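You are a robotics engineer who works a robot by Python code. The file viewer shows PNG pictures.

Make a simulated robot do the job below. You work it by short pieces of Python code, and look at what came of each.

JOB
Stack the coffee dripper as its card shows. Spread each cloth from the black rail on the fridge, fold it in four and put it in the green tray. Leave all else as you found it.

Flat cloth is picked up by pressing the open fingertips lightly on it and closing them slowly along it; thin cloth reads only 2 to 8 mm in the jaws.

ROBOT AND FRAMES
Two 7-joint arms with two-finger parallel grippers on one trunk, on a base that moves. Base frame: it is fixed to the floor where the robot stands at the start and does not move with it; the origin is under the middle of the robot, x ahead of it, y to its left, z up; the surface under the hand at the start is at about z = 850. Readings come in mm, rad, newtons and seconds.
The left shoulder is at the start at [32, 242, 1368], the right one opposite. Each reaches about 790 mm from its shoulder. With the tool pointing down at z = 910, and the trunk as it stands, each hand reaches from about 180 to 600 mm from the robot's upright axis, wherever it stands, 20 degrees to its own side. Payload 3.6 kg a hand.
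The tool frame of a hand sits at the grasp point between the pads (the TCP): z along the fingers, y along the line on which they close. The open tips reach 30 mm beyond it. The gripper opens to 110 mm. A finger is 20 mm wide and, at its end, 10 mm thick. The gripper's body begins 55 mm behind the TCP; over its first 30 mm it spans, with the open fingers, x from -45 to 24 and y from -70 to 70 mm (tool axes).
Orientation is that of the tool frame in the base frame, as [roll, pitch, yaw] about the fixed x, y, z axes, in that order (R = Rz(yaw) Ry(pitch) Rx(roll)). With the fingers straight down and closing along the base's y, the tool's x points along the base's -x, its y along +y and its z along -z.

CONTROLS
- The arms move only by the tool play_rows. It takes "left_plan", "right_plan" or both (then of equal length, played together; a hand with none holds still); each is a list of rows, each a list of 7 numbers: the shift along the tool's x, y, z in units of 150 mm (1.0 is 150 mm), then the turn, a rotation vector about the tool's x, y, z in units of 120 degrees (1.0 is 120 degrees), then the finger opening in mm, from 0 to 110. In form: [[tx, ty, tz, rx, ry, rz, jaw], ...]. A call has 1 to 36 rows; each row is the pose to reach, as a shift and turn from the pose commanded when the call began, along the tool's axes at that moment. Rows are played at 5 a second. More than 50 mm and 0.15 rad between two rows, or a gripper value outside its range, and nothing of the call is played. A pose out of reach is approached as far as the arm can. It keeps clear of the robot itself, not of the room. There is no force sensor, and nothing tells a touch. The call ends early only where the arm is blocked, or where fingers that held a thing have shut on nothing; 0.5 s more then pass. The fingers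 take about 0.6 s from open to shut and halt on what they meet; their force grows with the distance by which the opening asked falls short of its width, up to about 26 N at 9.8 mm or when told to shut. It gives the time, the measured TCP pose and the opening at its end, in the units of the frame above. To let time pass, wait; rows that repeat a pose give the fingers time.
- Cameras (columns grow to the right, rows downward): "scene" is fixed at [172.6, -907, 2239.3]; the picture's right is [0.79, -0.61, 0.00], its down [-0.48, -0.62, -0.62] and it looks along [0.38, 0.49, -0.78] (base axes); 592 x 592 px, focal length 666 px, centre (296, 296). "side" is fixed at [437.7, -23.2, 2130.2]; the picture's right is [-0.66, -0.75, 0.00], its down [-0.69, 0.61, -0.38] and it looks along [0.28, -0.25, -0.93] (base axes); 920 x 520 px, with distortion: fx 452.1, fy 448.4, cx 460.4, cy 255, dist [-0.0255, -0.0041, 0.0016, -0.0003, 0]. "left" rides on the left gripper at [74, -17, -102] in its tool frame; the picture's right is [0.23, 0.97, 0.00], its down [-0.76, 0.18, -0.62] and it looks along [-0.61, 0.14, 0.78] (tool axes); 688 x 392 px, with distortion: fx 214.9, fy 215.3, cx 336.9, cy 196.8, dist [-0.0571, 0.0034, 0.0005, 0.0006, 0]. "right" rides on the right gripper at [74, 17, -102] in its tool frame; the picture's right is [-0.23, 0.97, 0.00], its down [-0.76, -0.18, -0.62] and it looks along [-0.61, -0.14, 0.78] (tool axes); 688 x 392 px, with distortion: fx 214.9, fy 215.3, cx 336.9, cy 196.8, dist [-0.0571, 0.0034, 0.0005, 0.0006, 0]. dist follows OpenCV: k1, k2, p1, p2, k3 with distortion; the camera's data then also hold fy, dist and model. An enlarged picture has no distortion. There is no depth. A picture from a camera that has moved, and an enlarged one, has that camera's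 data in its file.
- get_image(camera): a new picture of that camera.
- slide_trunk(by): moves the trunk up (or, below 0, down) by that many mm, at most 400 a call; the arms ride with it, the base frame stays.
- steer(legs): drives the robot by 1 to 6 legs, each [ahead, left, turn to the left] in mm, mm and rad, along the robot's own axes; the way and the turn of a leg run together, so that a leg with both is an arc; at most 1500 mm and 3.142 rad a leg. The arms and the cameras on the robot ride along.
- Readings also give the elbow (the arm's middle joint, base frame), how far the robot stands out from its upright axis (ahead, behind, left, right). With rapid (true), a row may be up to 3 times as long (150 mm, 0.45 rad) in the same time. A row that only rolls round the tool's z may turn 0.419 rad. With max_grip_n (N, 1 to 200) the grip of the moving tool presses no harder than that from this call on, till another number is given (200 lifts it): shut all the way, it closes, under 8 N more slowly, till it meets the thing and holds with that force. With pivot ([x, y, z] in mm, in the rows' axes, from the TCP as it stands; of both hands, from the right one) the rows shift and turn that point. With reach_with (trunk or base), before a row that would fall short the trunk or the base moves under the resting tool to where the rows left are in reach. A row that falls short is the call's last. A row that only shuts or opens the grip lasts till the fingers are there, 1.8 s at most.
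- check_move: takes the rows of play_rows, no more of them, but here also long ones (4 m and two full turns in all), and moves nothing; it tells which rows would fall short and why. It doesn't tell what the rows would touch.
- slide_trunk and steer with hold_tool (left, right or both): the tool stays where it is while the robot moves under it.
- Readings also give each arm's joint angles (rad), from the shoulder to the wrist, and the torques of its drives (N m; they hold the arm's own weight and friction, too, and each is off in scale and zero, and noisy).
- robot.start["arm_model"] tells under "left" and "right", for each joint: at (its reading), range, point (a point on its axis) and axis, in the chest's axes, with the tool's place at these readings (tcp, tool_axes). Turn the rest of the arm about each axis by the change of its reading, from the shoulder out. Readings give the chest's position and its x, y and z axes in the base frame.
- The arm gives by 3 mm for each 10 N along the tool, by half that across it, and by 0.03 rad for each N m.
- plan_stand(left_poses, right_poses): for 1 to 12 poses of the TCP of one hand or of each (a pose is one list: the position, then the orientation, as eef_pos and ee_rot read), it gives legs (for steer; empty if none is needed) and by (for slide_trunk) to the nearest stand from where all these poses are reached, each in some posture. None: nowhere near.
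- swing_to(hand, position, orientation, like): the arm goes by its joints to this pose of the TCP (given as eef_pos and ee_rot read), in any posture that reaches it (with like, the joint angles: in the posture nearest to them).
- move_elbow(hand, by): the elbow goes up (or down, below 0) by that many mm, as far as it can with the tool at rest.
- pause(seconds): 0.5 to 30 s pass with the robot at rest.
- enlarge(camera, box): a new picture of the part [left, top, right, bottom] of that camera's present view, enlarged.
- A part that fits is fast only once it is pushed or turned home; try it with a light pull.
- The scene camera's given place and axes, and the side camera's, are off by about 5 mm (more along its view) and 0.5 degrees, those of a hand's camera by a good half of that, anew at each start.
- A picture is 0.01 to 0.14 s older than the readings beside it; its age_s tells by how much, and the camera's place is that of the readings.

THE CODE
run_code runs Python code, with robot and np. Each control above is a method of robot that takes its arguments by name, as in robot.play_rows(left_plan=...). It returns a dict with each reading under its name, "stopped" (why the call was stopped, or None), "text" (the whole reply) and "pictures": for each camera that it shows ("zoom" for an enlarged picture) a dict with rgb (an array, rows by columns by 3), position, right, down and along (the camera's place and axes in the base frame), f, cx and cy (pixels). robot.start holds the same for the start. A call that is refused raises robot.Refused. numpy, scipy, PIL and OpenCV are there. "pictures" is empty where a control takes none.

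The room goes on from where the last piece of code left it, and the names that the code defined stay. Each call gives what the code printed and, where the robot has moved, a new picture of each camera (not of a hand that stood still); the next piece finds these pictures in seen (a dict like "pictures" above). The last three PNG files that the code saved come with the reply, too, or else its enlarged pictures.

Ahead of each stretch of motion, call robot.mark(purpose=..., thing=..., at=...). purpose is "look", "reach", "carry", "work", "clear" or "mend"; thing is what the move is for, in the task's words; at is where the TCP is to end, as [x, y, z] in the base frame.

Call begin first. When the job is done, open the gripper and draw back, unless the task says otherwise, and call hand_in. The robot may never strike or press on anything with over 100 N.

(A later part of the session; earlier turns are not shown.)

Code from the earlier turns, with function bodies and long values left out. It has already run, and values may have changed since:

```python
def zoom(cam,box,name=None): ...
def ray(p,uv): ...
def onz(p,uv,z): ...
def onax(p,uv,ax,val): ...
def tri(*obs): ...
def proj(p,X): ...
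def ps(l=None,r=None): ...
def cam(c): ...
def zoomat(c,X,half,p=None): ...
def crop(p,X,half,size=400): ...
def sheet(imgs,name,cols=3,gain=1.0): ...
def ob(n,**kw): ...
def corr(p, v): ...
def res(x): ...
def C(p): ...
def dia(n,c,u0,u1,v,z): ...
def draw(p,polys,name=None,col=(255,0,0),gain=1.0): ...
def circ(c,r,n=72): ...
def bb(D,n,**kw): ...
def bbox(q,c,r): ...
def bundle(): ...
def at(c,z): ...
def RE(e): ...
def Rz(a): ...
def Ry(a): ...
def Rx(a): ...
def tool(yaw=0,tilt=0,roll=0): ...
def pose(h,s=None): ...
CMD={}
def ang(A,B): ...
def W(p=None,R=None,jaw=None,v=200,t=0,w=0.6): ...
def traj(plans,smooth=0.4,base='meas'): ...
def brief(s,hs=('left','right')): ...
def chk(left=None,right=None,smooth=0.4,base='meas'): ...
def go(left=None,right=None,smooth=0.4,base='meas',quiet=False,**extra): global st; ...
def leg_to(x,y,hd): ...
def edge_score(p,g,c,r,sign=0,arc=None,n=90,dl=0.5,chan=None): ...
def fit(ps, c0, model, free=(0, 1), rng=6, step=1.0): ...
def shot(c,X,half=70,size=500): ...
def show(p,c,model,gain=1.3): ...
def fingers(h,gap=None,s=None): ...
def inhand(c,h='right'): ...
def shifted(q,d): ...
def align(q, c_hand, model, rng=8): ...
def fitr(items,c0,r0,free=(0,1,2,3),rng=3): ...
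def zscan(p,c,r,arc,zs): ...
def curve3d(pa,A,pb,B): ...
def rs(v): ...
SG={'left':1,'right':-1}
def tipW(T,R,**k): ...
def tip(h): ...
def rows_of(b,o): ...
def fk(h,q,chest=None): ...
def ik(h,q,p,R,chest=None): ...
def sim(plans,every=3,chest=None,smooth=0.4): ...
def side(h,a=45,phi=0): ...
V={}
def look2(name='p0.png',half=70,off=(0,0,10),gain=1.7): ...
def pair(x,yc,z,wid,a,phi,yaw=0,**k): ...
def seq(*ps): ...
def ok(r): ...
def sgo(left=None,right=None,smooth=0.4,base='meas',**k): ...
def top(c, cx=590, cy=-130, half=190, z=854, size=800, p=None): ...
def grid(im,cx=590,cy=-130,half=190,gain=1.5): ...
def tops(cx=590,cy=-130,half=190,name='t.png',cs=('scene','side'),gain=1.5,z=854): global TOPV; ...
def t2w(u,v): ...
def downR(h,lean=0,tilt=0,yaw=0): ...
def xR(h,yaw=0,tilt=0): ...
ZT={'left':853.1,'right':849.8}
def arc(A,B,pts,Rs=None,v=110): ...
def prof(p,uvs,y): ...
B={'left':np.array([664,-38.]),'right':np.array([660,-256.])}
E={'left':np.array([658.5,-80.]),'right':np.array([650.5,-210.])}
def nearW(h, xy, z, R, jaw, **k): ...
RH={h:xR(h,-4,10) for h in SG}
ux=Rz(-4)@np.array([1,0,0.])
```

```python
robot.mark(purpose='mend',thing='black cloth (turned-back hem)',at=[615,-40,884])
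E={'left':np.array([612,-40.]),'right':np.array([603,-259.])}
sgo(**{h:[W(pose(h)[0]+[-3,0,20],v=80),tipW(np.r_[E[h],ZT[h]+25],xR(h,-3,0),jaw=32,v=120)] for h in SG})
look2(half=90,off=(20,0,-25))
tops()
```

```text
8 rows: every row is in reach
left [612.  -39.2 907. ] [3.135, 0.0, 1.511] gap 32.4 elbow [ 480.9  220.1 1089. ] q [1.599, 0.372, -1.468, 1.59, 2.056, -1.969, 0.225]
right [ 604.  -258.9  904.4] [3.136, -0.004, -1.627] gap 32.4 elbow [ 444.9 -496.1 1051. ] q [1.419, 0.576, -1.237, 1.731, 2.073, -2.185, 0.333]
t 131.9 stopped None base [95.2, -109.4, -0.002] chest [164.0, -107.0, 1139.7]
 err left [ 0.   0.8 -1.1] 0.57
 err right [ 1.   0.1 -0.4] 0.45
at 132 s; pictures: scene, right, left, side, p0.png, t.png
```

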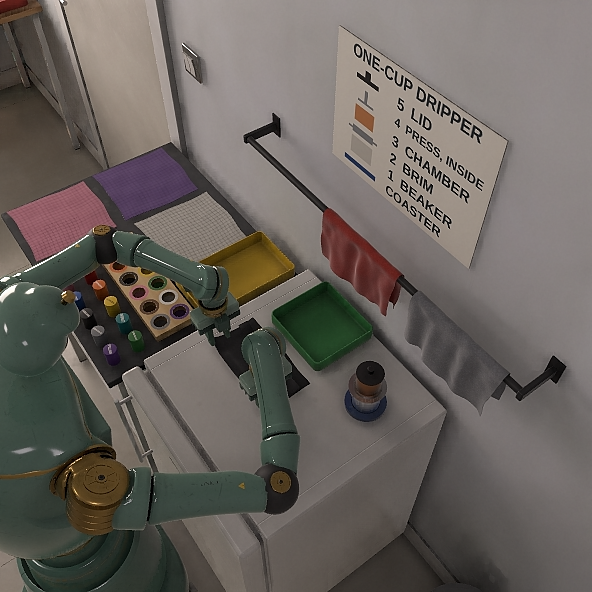

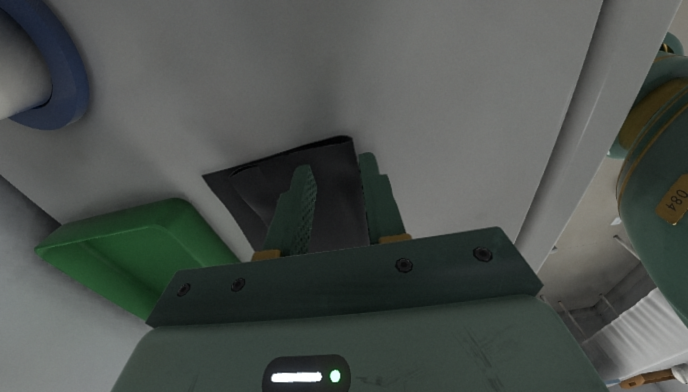

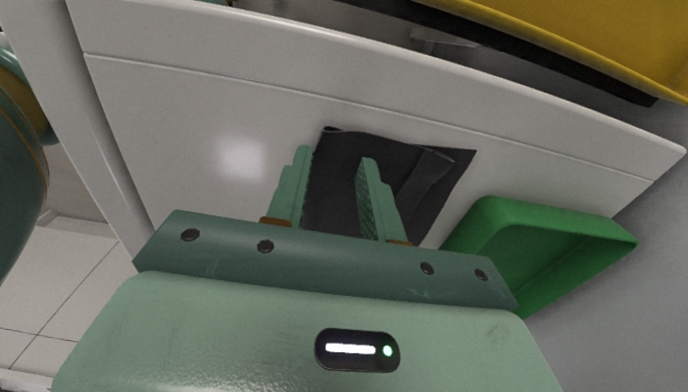

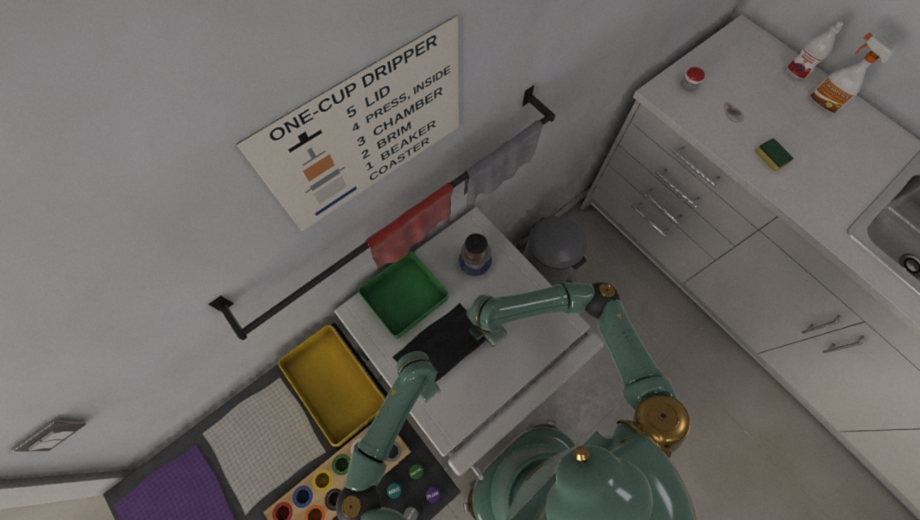

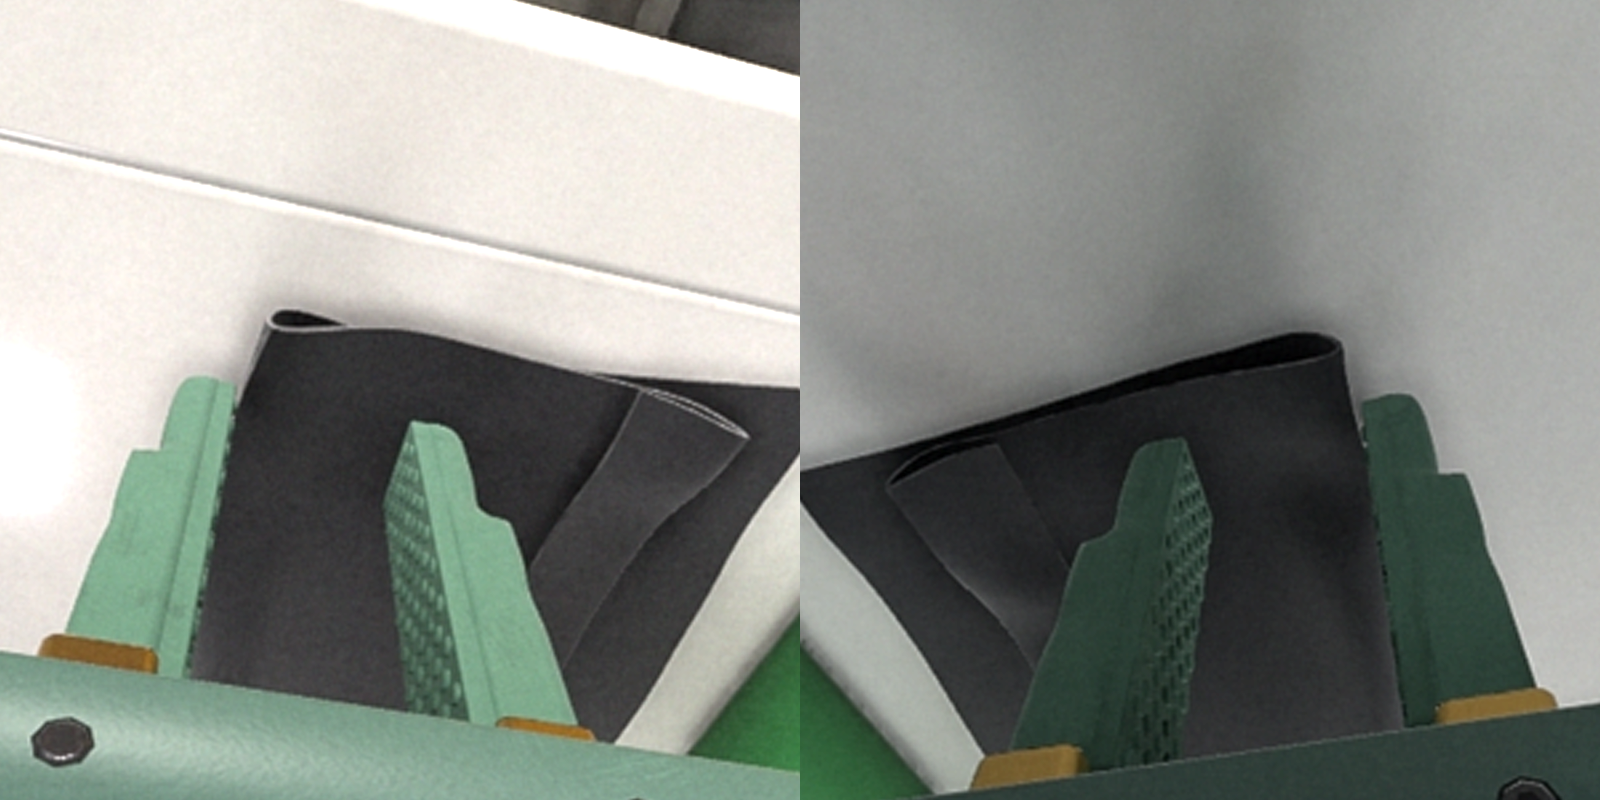

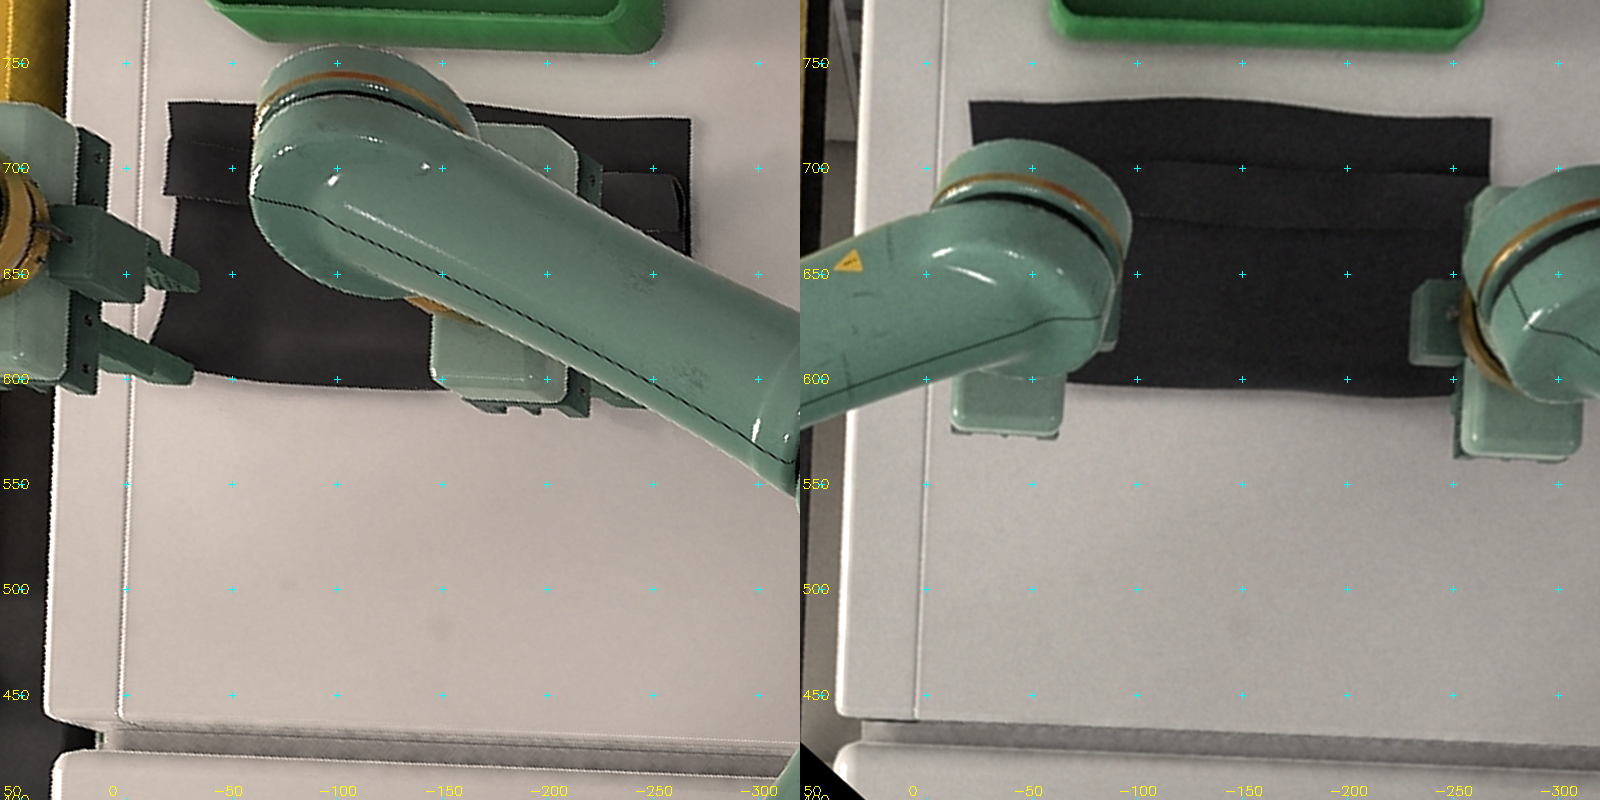

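```python
print(onz(V['left'],(266,325),858),onz(V['left'],(240,395),858),onz(V['right'],(542,348),855),onz(V['right'],(560,450),855))
cl=onz(V['left'],(250,370),858); cr=onz(V['right'],(552,400),855)
E={'left':np.array([cl[0]+15,-37.]),'right':np.array([cr[0]+15,-256.])}; print(E)
ZT={'left':853.1,'right':849.6}
sgo(**{h:[tipW(np.r_[E[h],ZT[h]+12],xR(h,-3,0),jaw=26,v=50),tipW(np.r_[E[h],ZT[h]-0.6],xR(h,-3,0),v=25)] for h in SG})
print(tip('left'),tip('right'))
look2(half=50,off=(0,0,0))
```

```text
[601.3 -22.7 858. ] [597.7 -38.9 858. ] [ 589.  -270.4  855. ] [ 590.6 -246.1  855. ]
{'left': array([614.2, -37. ]), 'right': array([ 604.6, -256. ])}
6 rows: every row is in reach
left [614.2 -37.3 884.4] [3.133, 0.002, 1.517] gap 26.2 elbow [ 478.9  220.1 1075. ] q [1.548, 0.37, -1.471, 1.567, 1.99, -1.934, 0.192]
right [ 603.6 -255.2  879.8] [-3.136, -0.003, -1.621] gap 25.2 elbow [ 440.8 -491.9 1034. ] q [1.356, 0.56, -1.23, 1.719, 1.981, -2.143, 0.291]
t 133.3 stopped None base [95.2, -109.4, -0.002] chest [163.3, -107.0, 1140.0]
 err left [ 0.  -0.3  1.9] 0.51
 err right [-1.   0.8  0.8] 0.38
[614.5 -37.4 854.4] [ 603.8 -255.3  849.8]
at 133 s; pictures: scene, right, left, side, p0.png
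```

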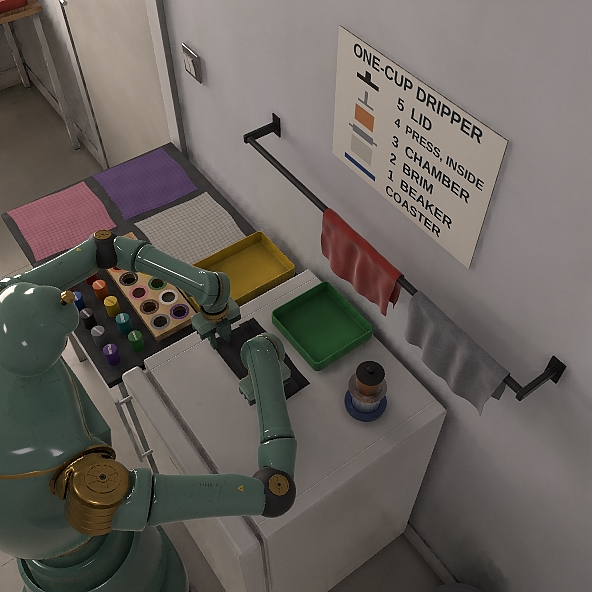

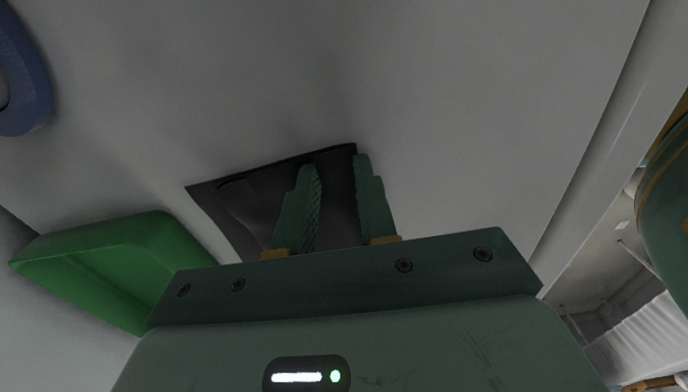

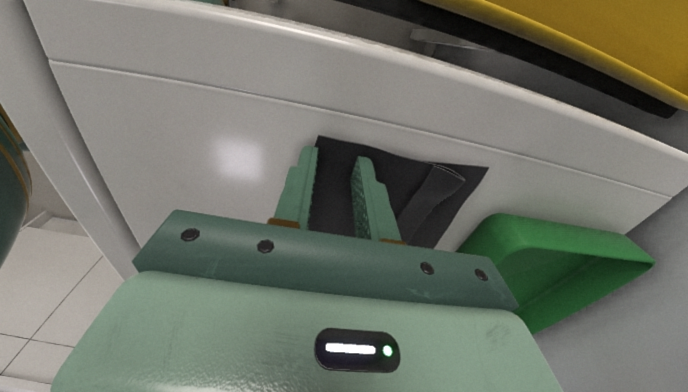

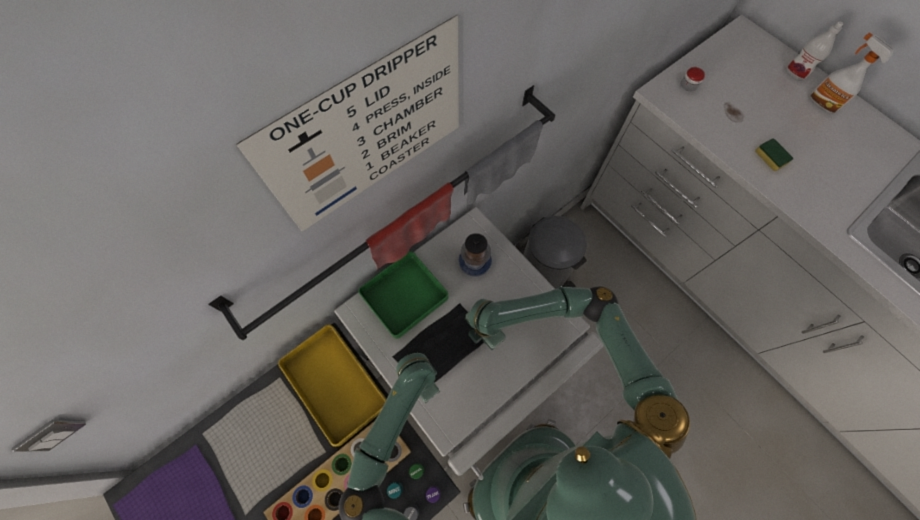

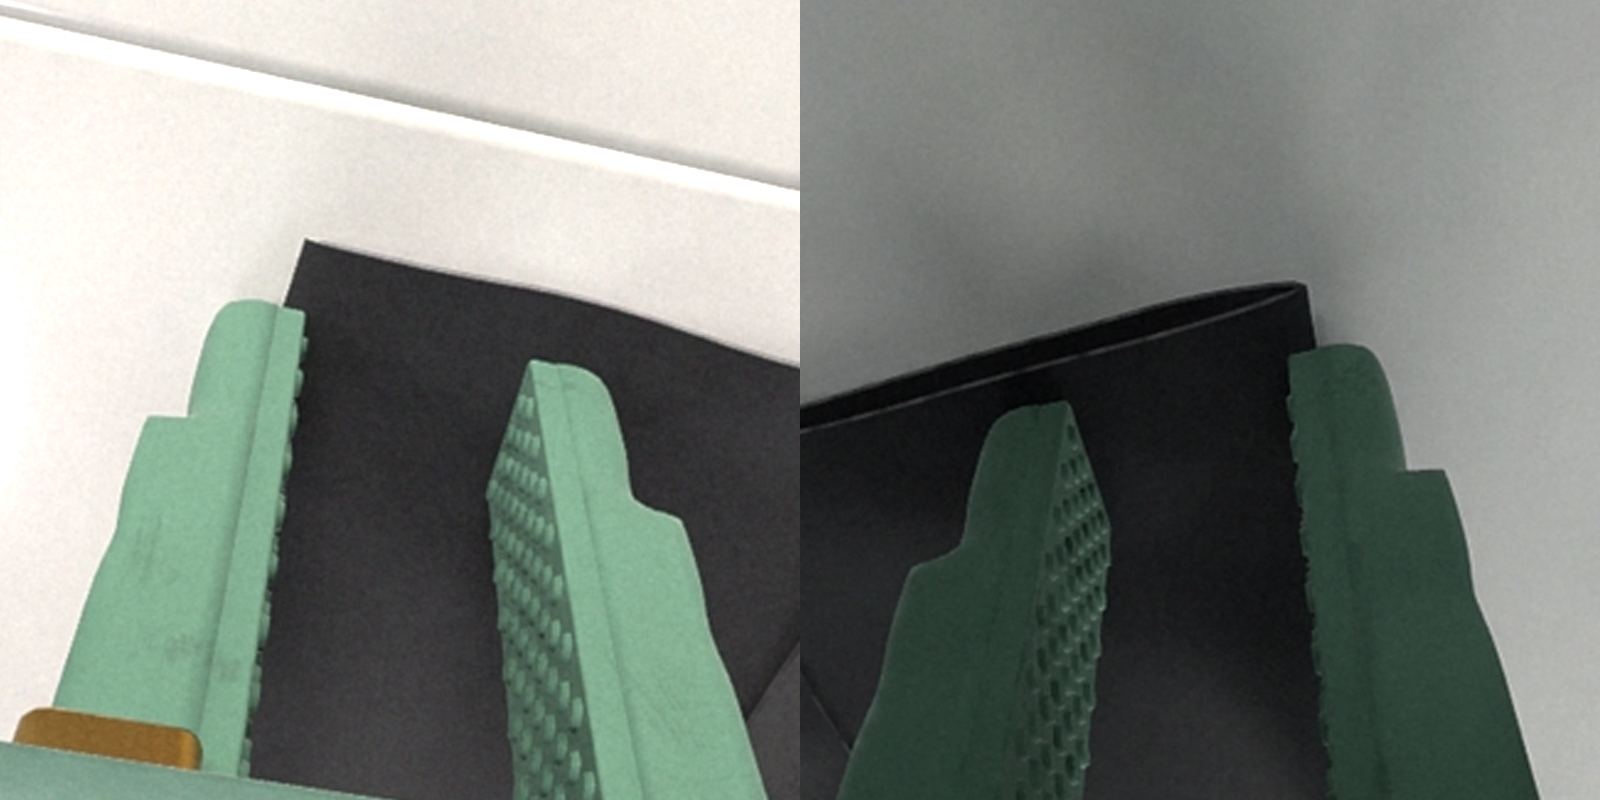

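```python
ux=Rz(-3)@np.array([1,0,0.])
go(**{h:[W(CMD[h][0]+6*ux+[0,0,-1.0 if h=='right' else 0],jaw=0,t=1.4)] for h in SG},smooth=0,base='cmd')
look2('p1.png',half=50,off=(0,0,0))
A={h:tip(h) for h in SG}
sgo(**{h:[tipW(A[h]+[0,0,30],xR(h,-3,0),v=70),tipW(A[h]+[0,8,135],xR(h,-3,0),v=110)] for h in SG},base='cmd')
look2(half=110,off=(0,0,-60))
m=(tip('left')+tip('right'))/2
sheet([shot(c,m+[0,0,-60],170,800)['rgb'] for c in ('scene','side')],'p2.png',2,1.7)
```

```text
left [619.5 -38.2 884.8] [3.136, 0.002, 1.52] gap 0.0 elbow [ 480.2  217.1 1075. ] q [1.55, 0.36, -1.466, 1.539, 1.993, -1.934, 0.176]
right [ 609.5 -256.   879.8] [3.14, 0.004, -1.618] gap 0.0 elbow [ 442.  -490.2 1034. ] q [1.356, 0.553, -1.222, 1.688, 1.983, -2.142, 0.264]
t 136.7 stopped None base [95.2, -109.4, -0.002] chest [163.2, -107.0, 1139.9]
 err left [-0.7 -0.9  2.3] 0.35
 err right [-1.1  0.3  1.8] 0.39
10 rows: every row is in reach
left [ 619.3  -30.5 1019.4] [3.138, 0.0, 1.52] gap 0.0 elbow [ 483.1  223.  1168.1] q [1.862, 0.379, -1.471, 1.548, 2.375, -2.108, 0.281]
right [ 608.4 -248.3 1015.3] [-3.135, 0.004, -1.618] gap 0.0 elbow [ 462.  -489.2 1132.9] q [1.726, 0.553, -1.297, 1.695, 2.4, -2.295, 0.449]
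t 139.2 stopped None base [95.2, -109.4, -0.002] chest [164.0, -107.0, 1139.9]
 err left [-0.4 -0.2 -0.4] 0.22
 err right [-1.1 -0.4  0.5] 0.53
at 139 s; pictures: scene, right, left, side, p1.png, p0.png, p2.png
```

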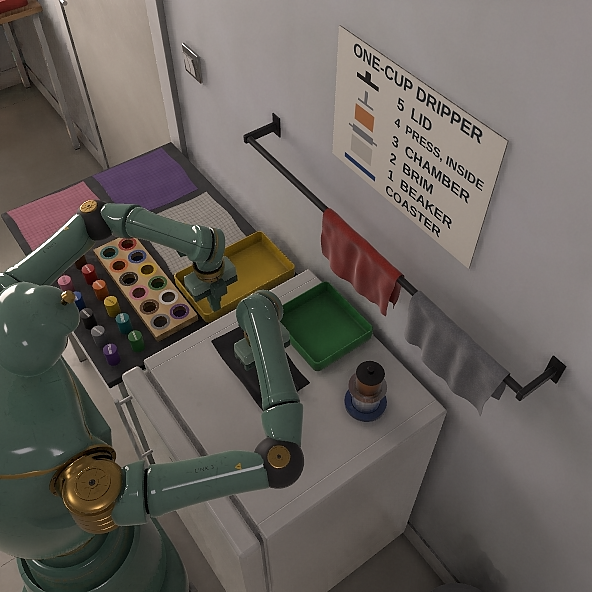

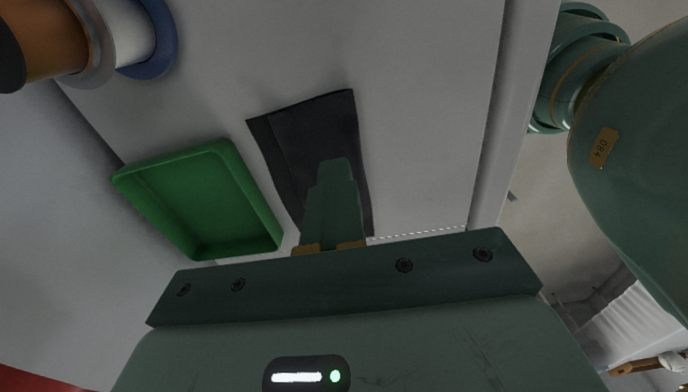

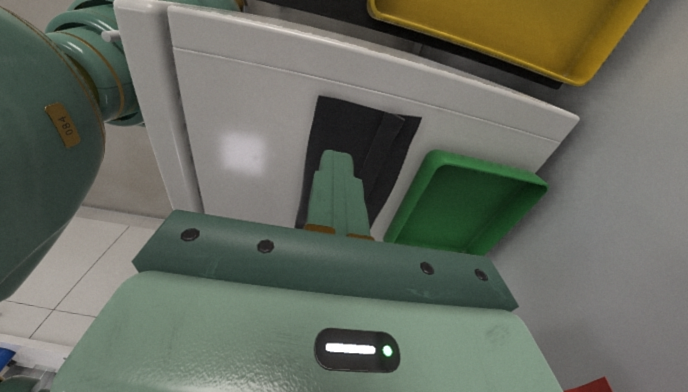

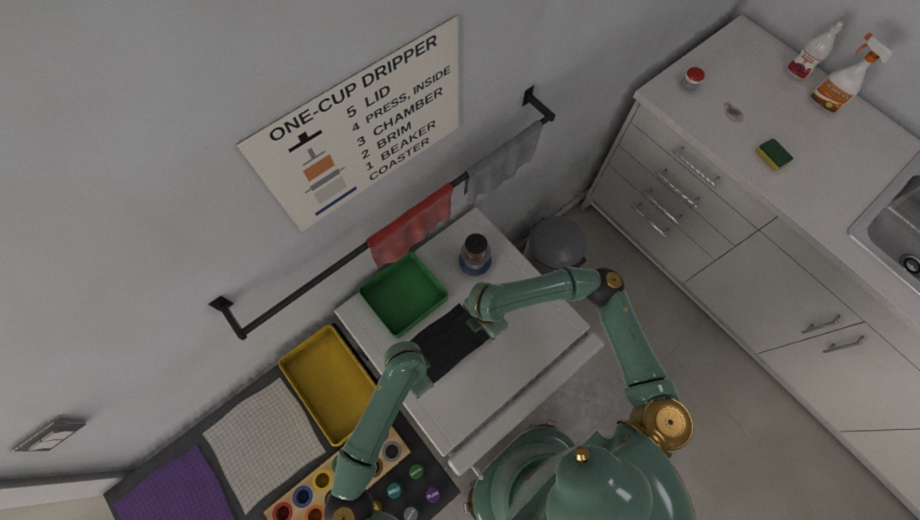

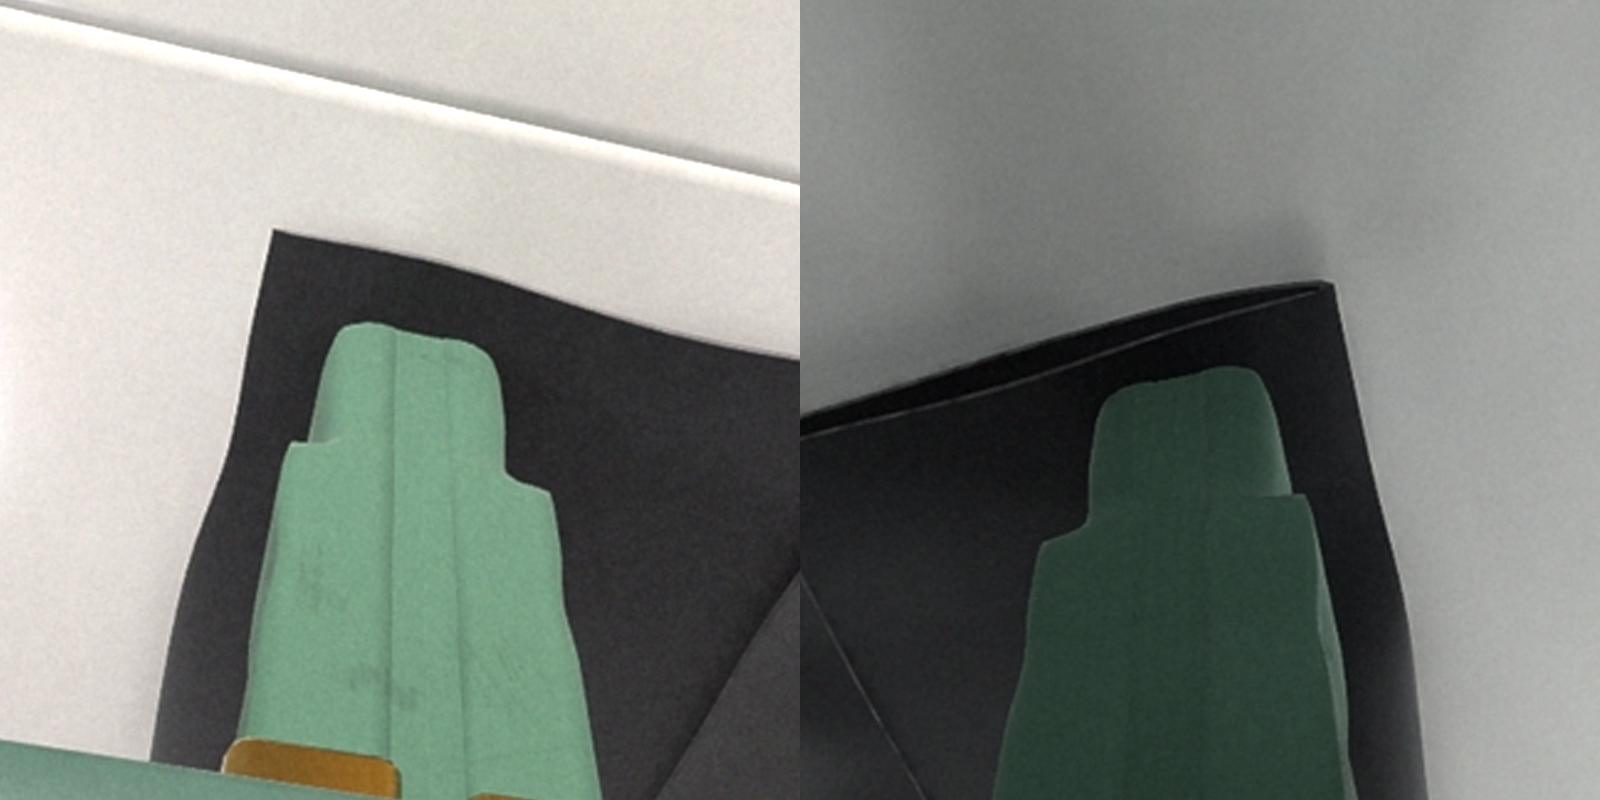

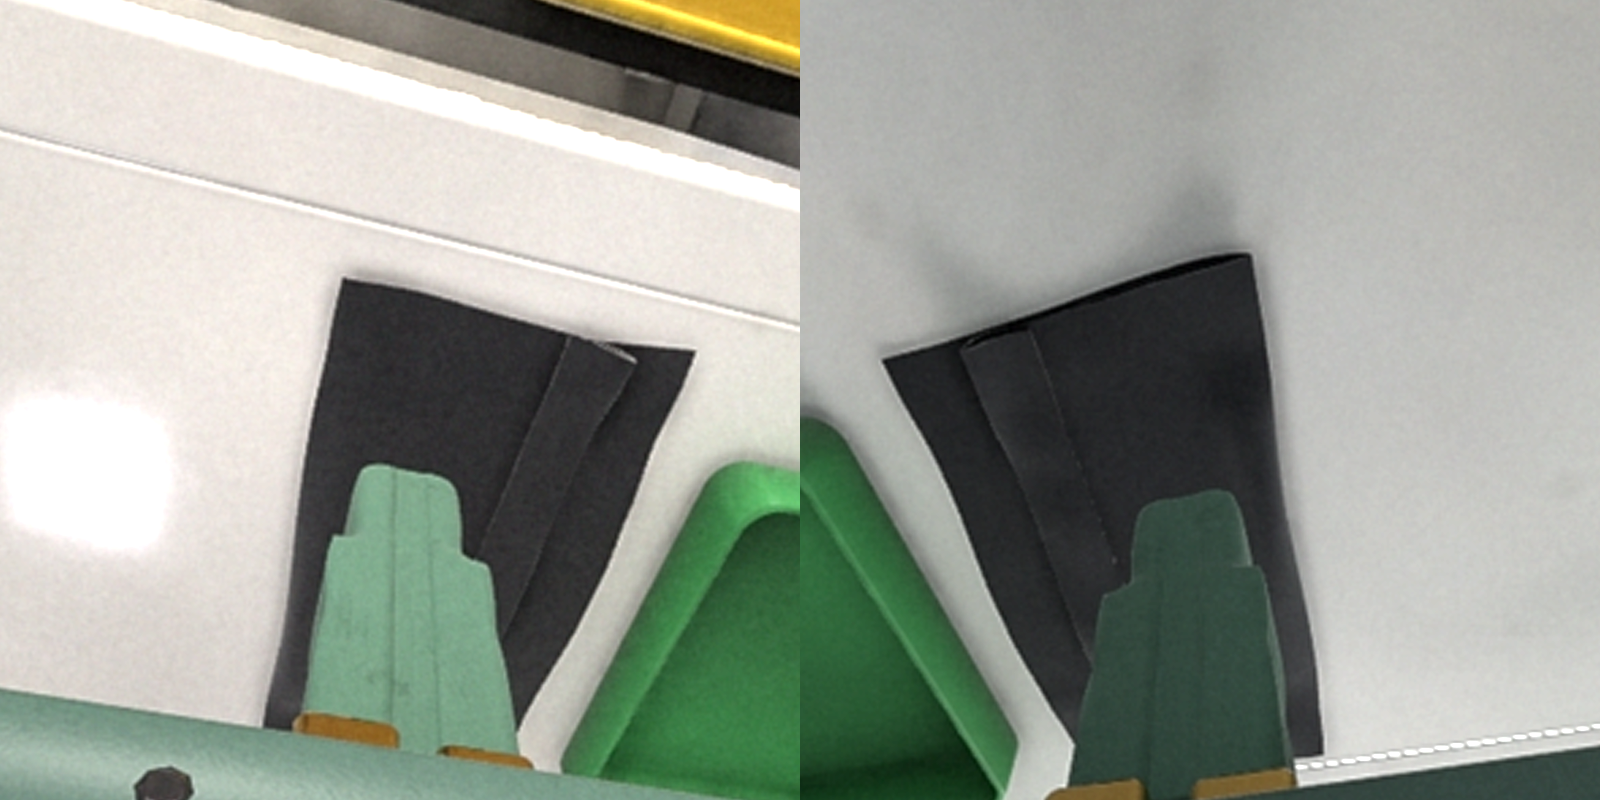

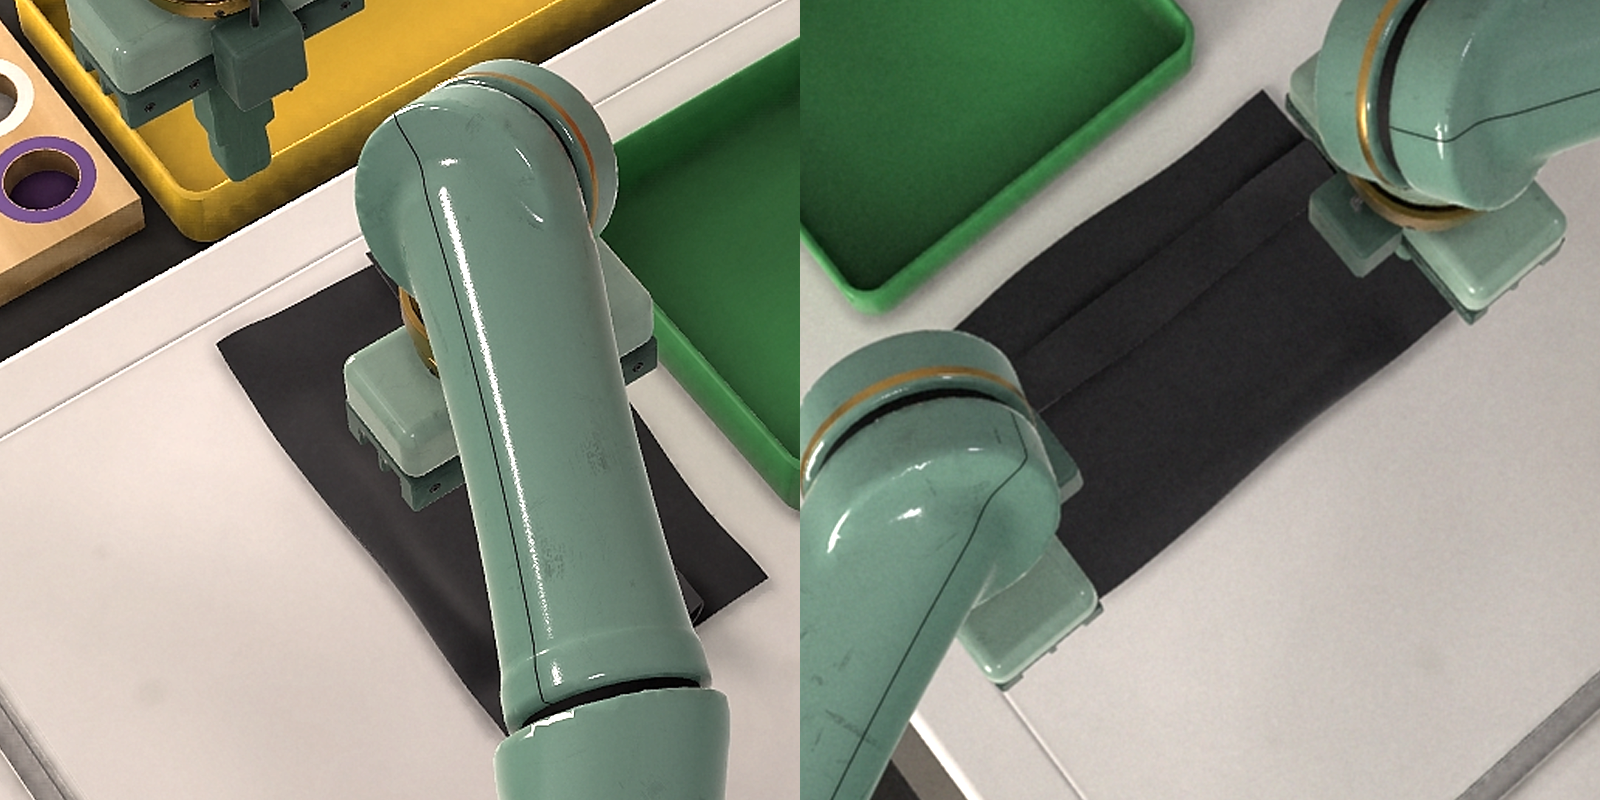

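```python
E={'left':np.array([627.,-38.]),'right':np.array([617,-255.])}
robot.mark(purpose='mend',thing='black cloth (turned-back hem)',at=[627,-38,883])
sgo(**{h:[tipW(np.r_[E[h],ZT[h]+15],xR(h,-3,0),jaw=48,v=160),tipW(np.r_[E[h],ZT[h]-(1.2 if h=='left' else 2.2)],xR(h,-3,0),v=30)] for h in SG})
def pinch(hs,shift=None,t=1.8):
    # rows that only change the grip wait for the fingers, so a slight shift keeps the closing slow and even
    shift=shift or {h:np.zeros(3) for h in hs}
    go(**{h:[W(CMD[h][0]+shift[h],jaw=0,t=t)] for h in hs},smooth=0,base='cmd')
pinch(SG,{h:12*ux for h in SG})
look2('p1.png',half=55,off=(0,0,0))
```

```text
9 rows: every row is in reach
left [626.7 -38.3 884.7] [-3.142, 0.0, 1.52] gap 47.8 elbow [ 481.9  212.1 1076.9] q [1.566, 0.346, -1.478, 1.499, 2.004, -1.925, 0.148]
right [ 616.4 -254.7  879.6] [-3.141, -0.003, -1.625] gap 47.8 elbow [ 446.  -485.  1032.9] q [1.361, 0.534, -1.216, 1.656, 1.981, -2.152, 0.26]
t 141.5 stopped None base [95.2, -109.4, -0.002] chest [163.4, -106.9, 1138.6]
 err left [-0.3 -0.3  2.8] 0.09
 err right [-0.6  0.3  2.2] 0.2
left [637.2 -39.9 885.1] [-3.136, 0.003, 1.518] gap 4.6 elbow [ 484.1  205.1 1077. ] q [1.566, 0.323, -1.468, 1.435, 2.009, -1.927, 0.105]
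right [ 627.3 -254.2  879.5] [-3.142, 0.0, -1.62] gap 4.6 elbow [ 448.9 -479.1 1032.9] q [1.365, 0.513, -1.206, 1.604, 1.97, -2.15, 0.22]
t 143.4 stopped None base [95.2, -109.5, -0.002] chest [163.2, -107.0, 1138.5]
 err left [-1.8 -1.3  3.2] 0.36
 err right [-1.7  1.4  2.1] 0.18
at 143 s; pictures: scene, right, left, side, p1.png
```

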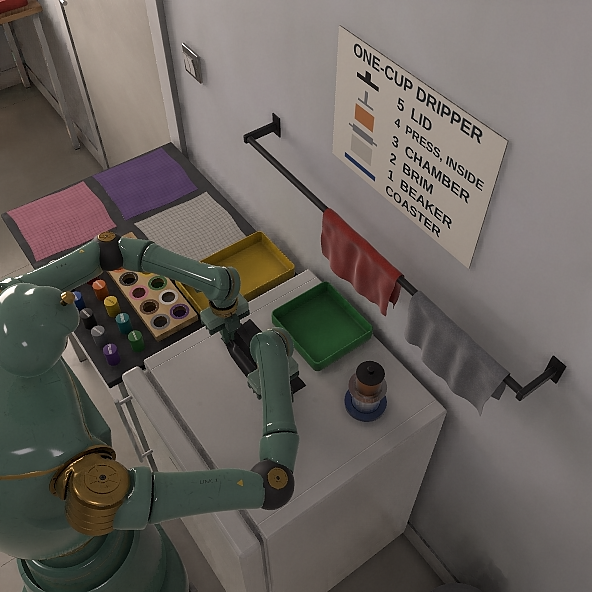

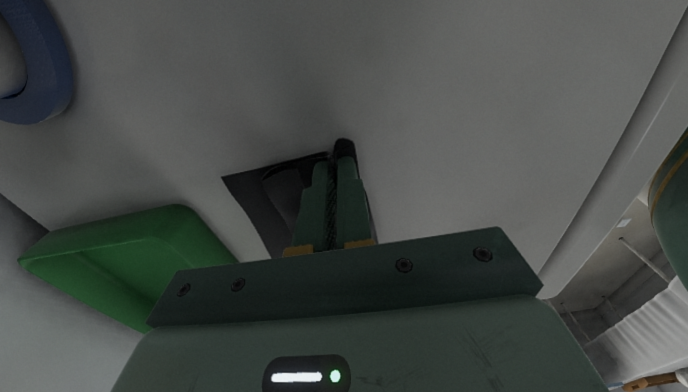

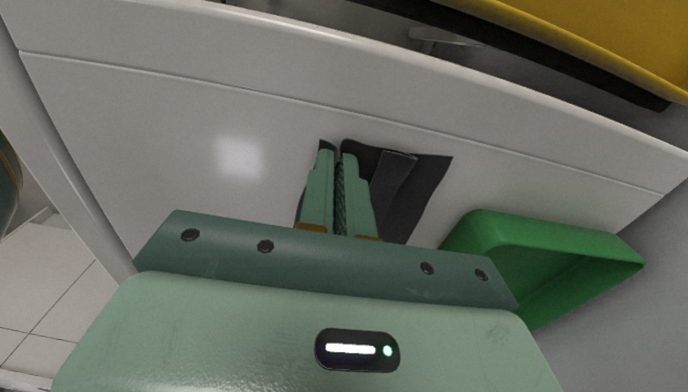

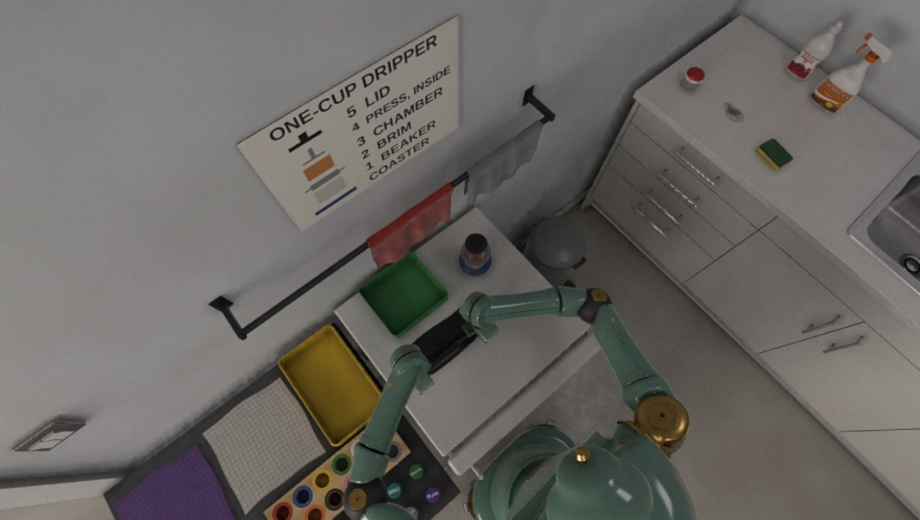

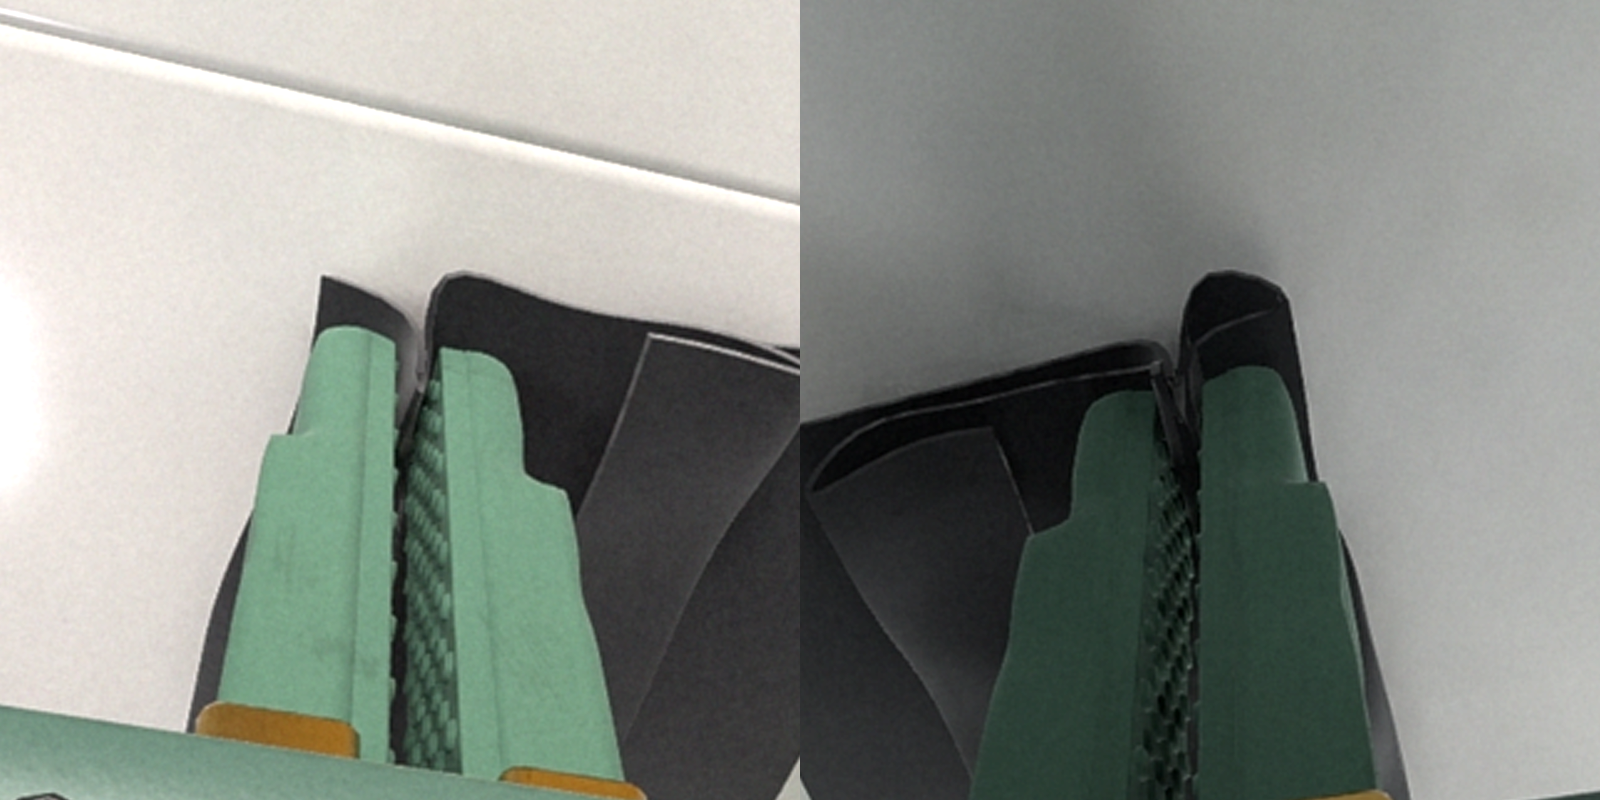

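```python
A={h:tip(h) for h in SG}
sgo(**{h:[tipW(A[h]+[3,0,30],xR(h,-3,0),v=70),tipW(A[h]+[5,10,118],xR(h,-3,0),v=110)] for h in SG},base='cmd')
look2(half=90,off=(0,0,-50))
m=(tip('left')+tip('right'))/2
sheet([shot(c,m+[0,0,-60],170,800)['rgb'] for c in ('scene','side')],'p2.png',2,1.7)
```

```text
9 rows: every row is in reach
left [ 642.   -30.4 1003.2] [-3.139, 0.0, 1.518] gap 4.3 elbow [ 486.9  211.  1152. ] q [1.806, 0.342, -1.443, 1.44, 2.323, -2.126, 0.213]
right [ 632.2 -243.4  997.2] [3.138, -0.001, -1.621] gap 4.3 elbow [ 470.2 -472.1 1115.9] q [1.667, 0.49, -1.265, 1.574, 2.339, -2.318, 0.389]
t 145.7 stopped None base [95.2, -109.5, -0.002] chest [164.2, -107.0, 1139.3]
 err left [-0.  -0.4  0.1] 0.15
 err right [-0.1  0.8 -0.3] 0.25
at 147 s; pictures: scene, right, left, side, p0.png, p2.png
```

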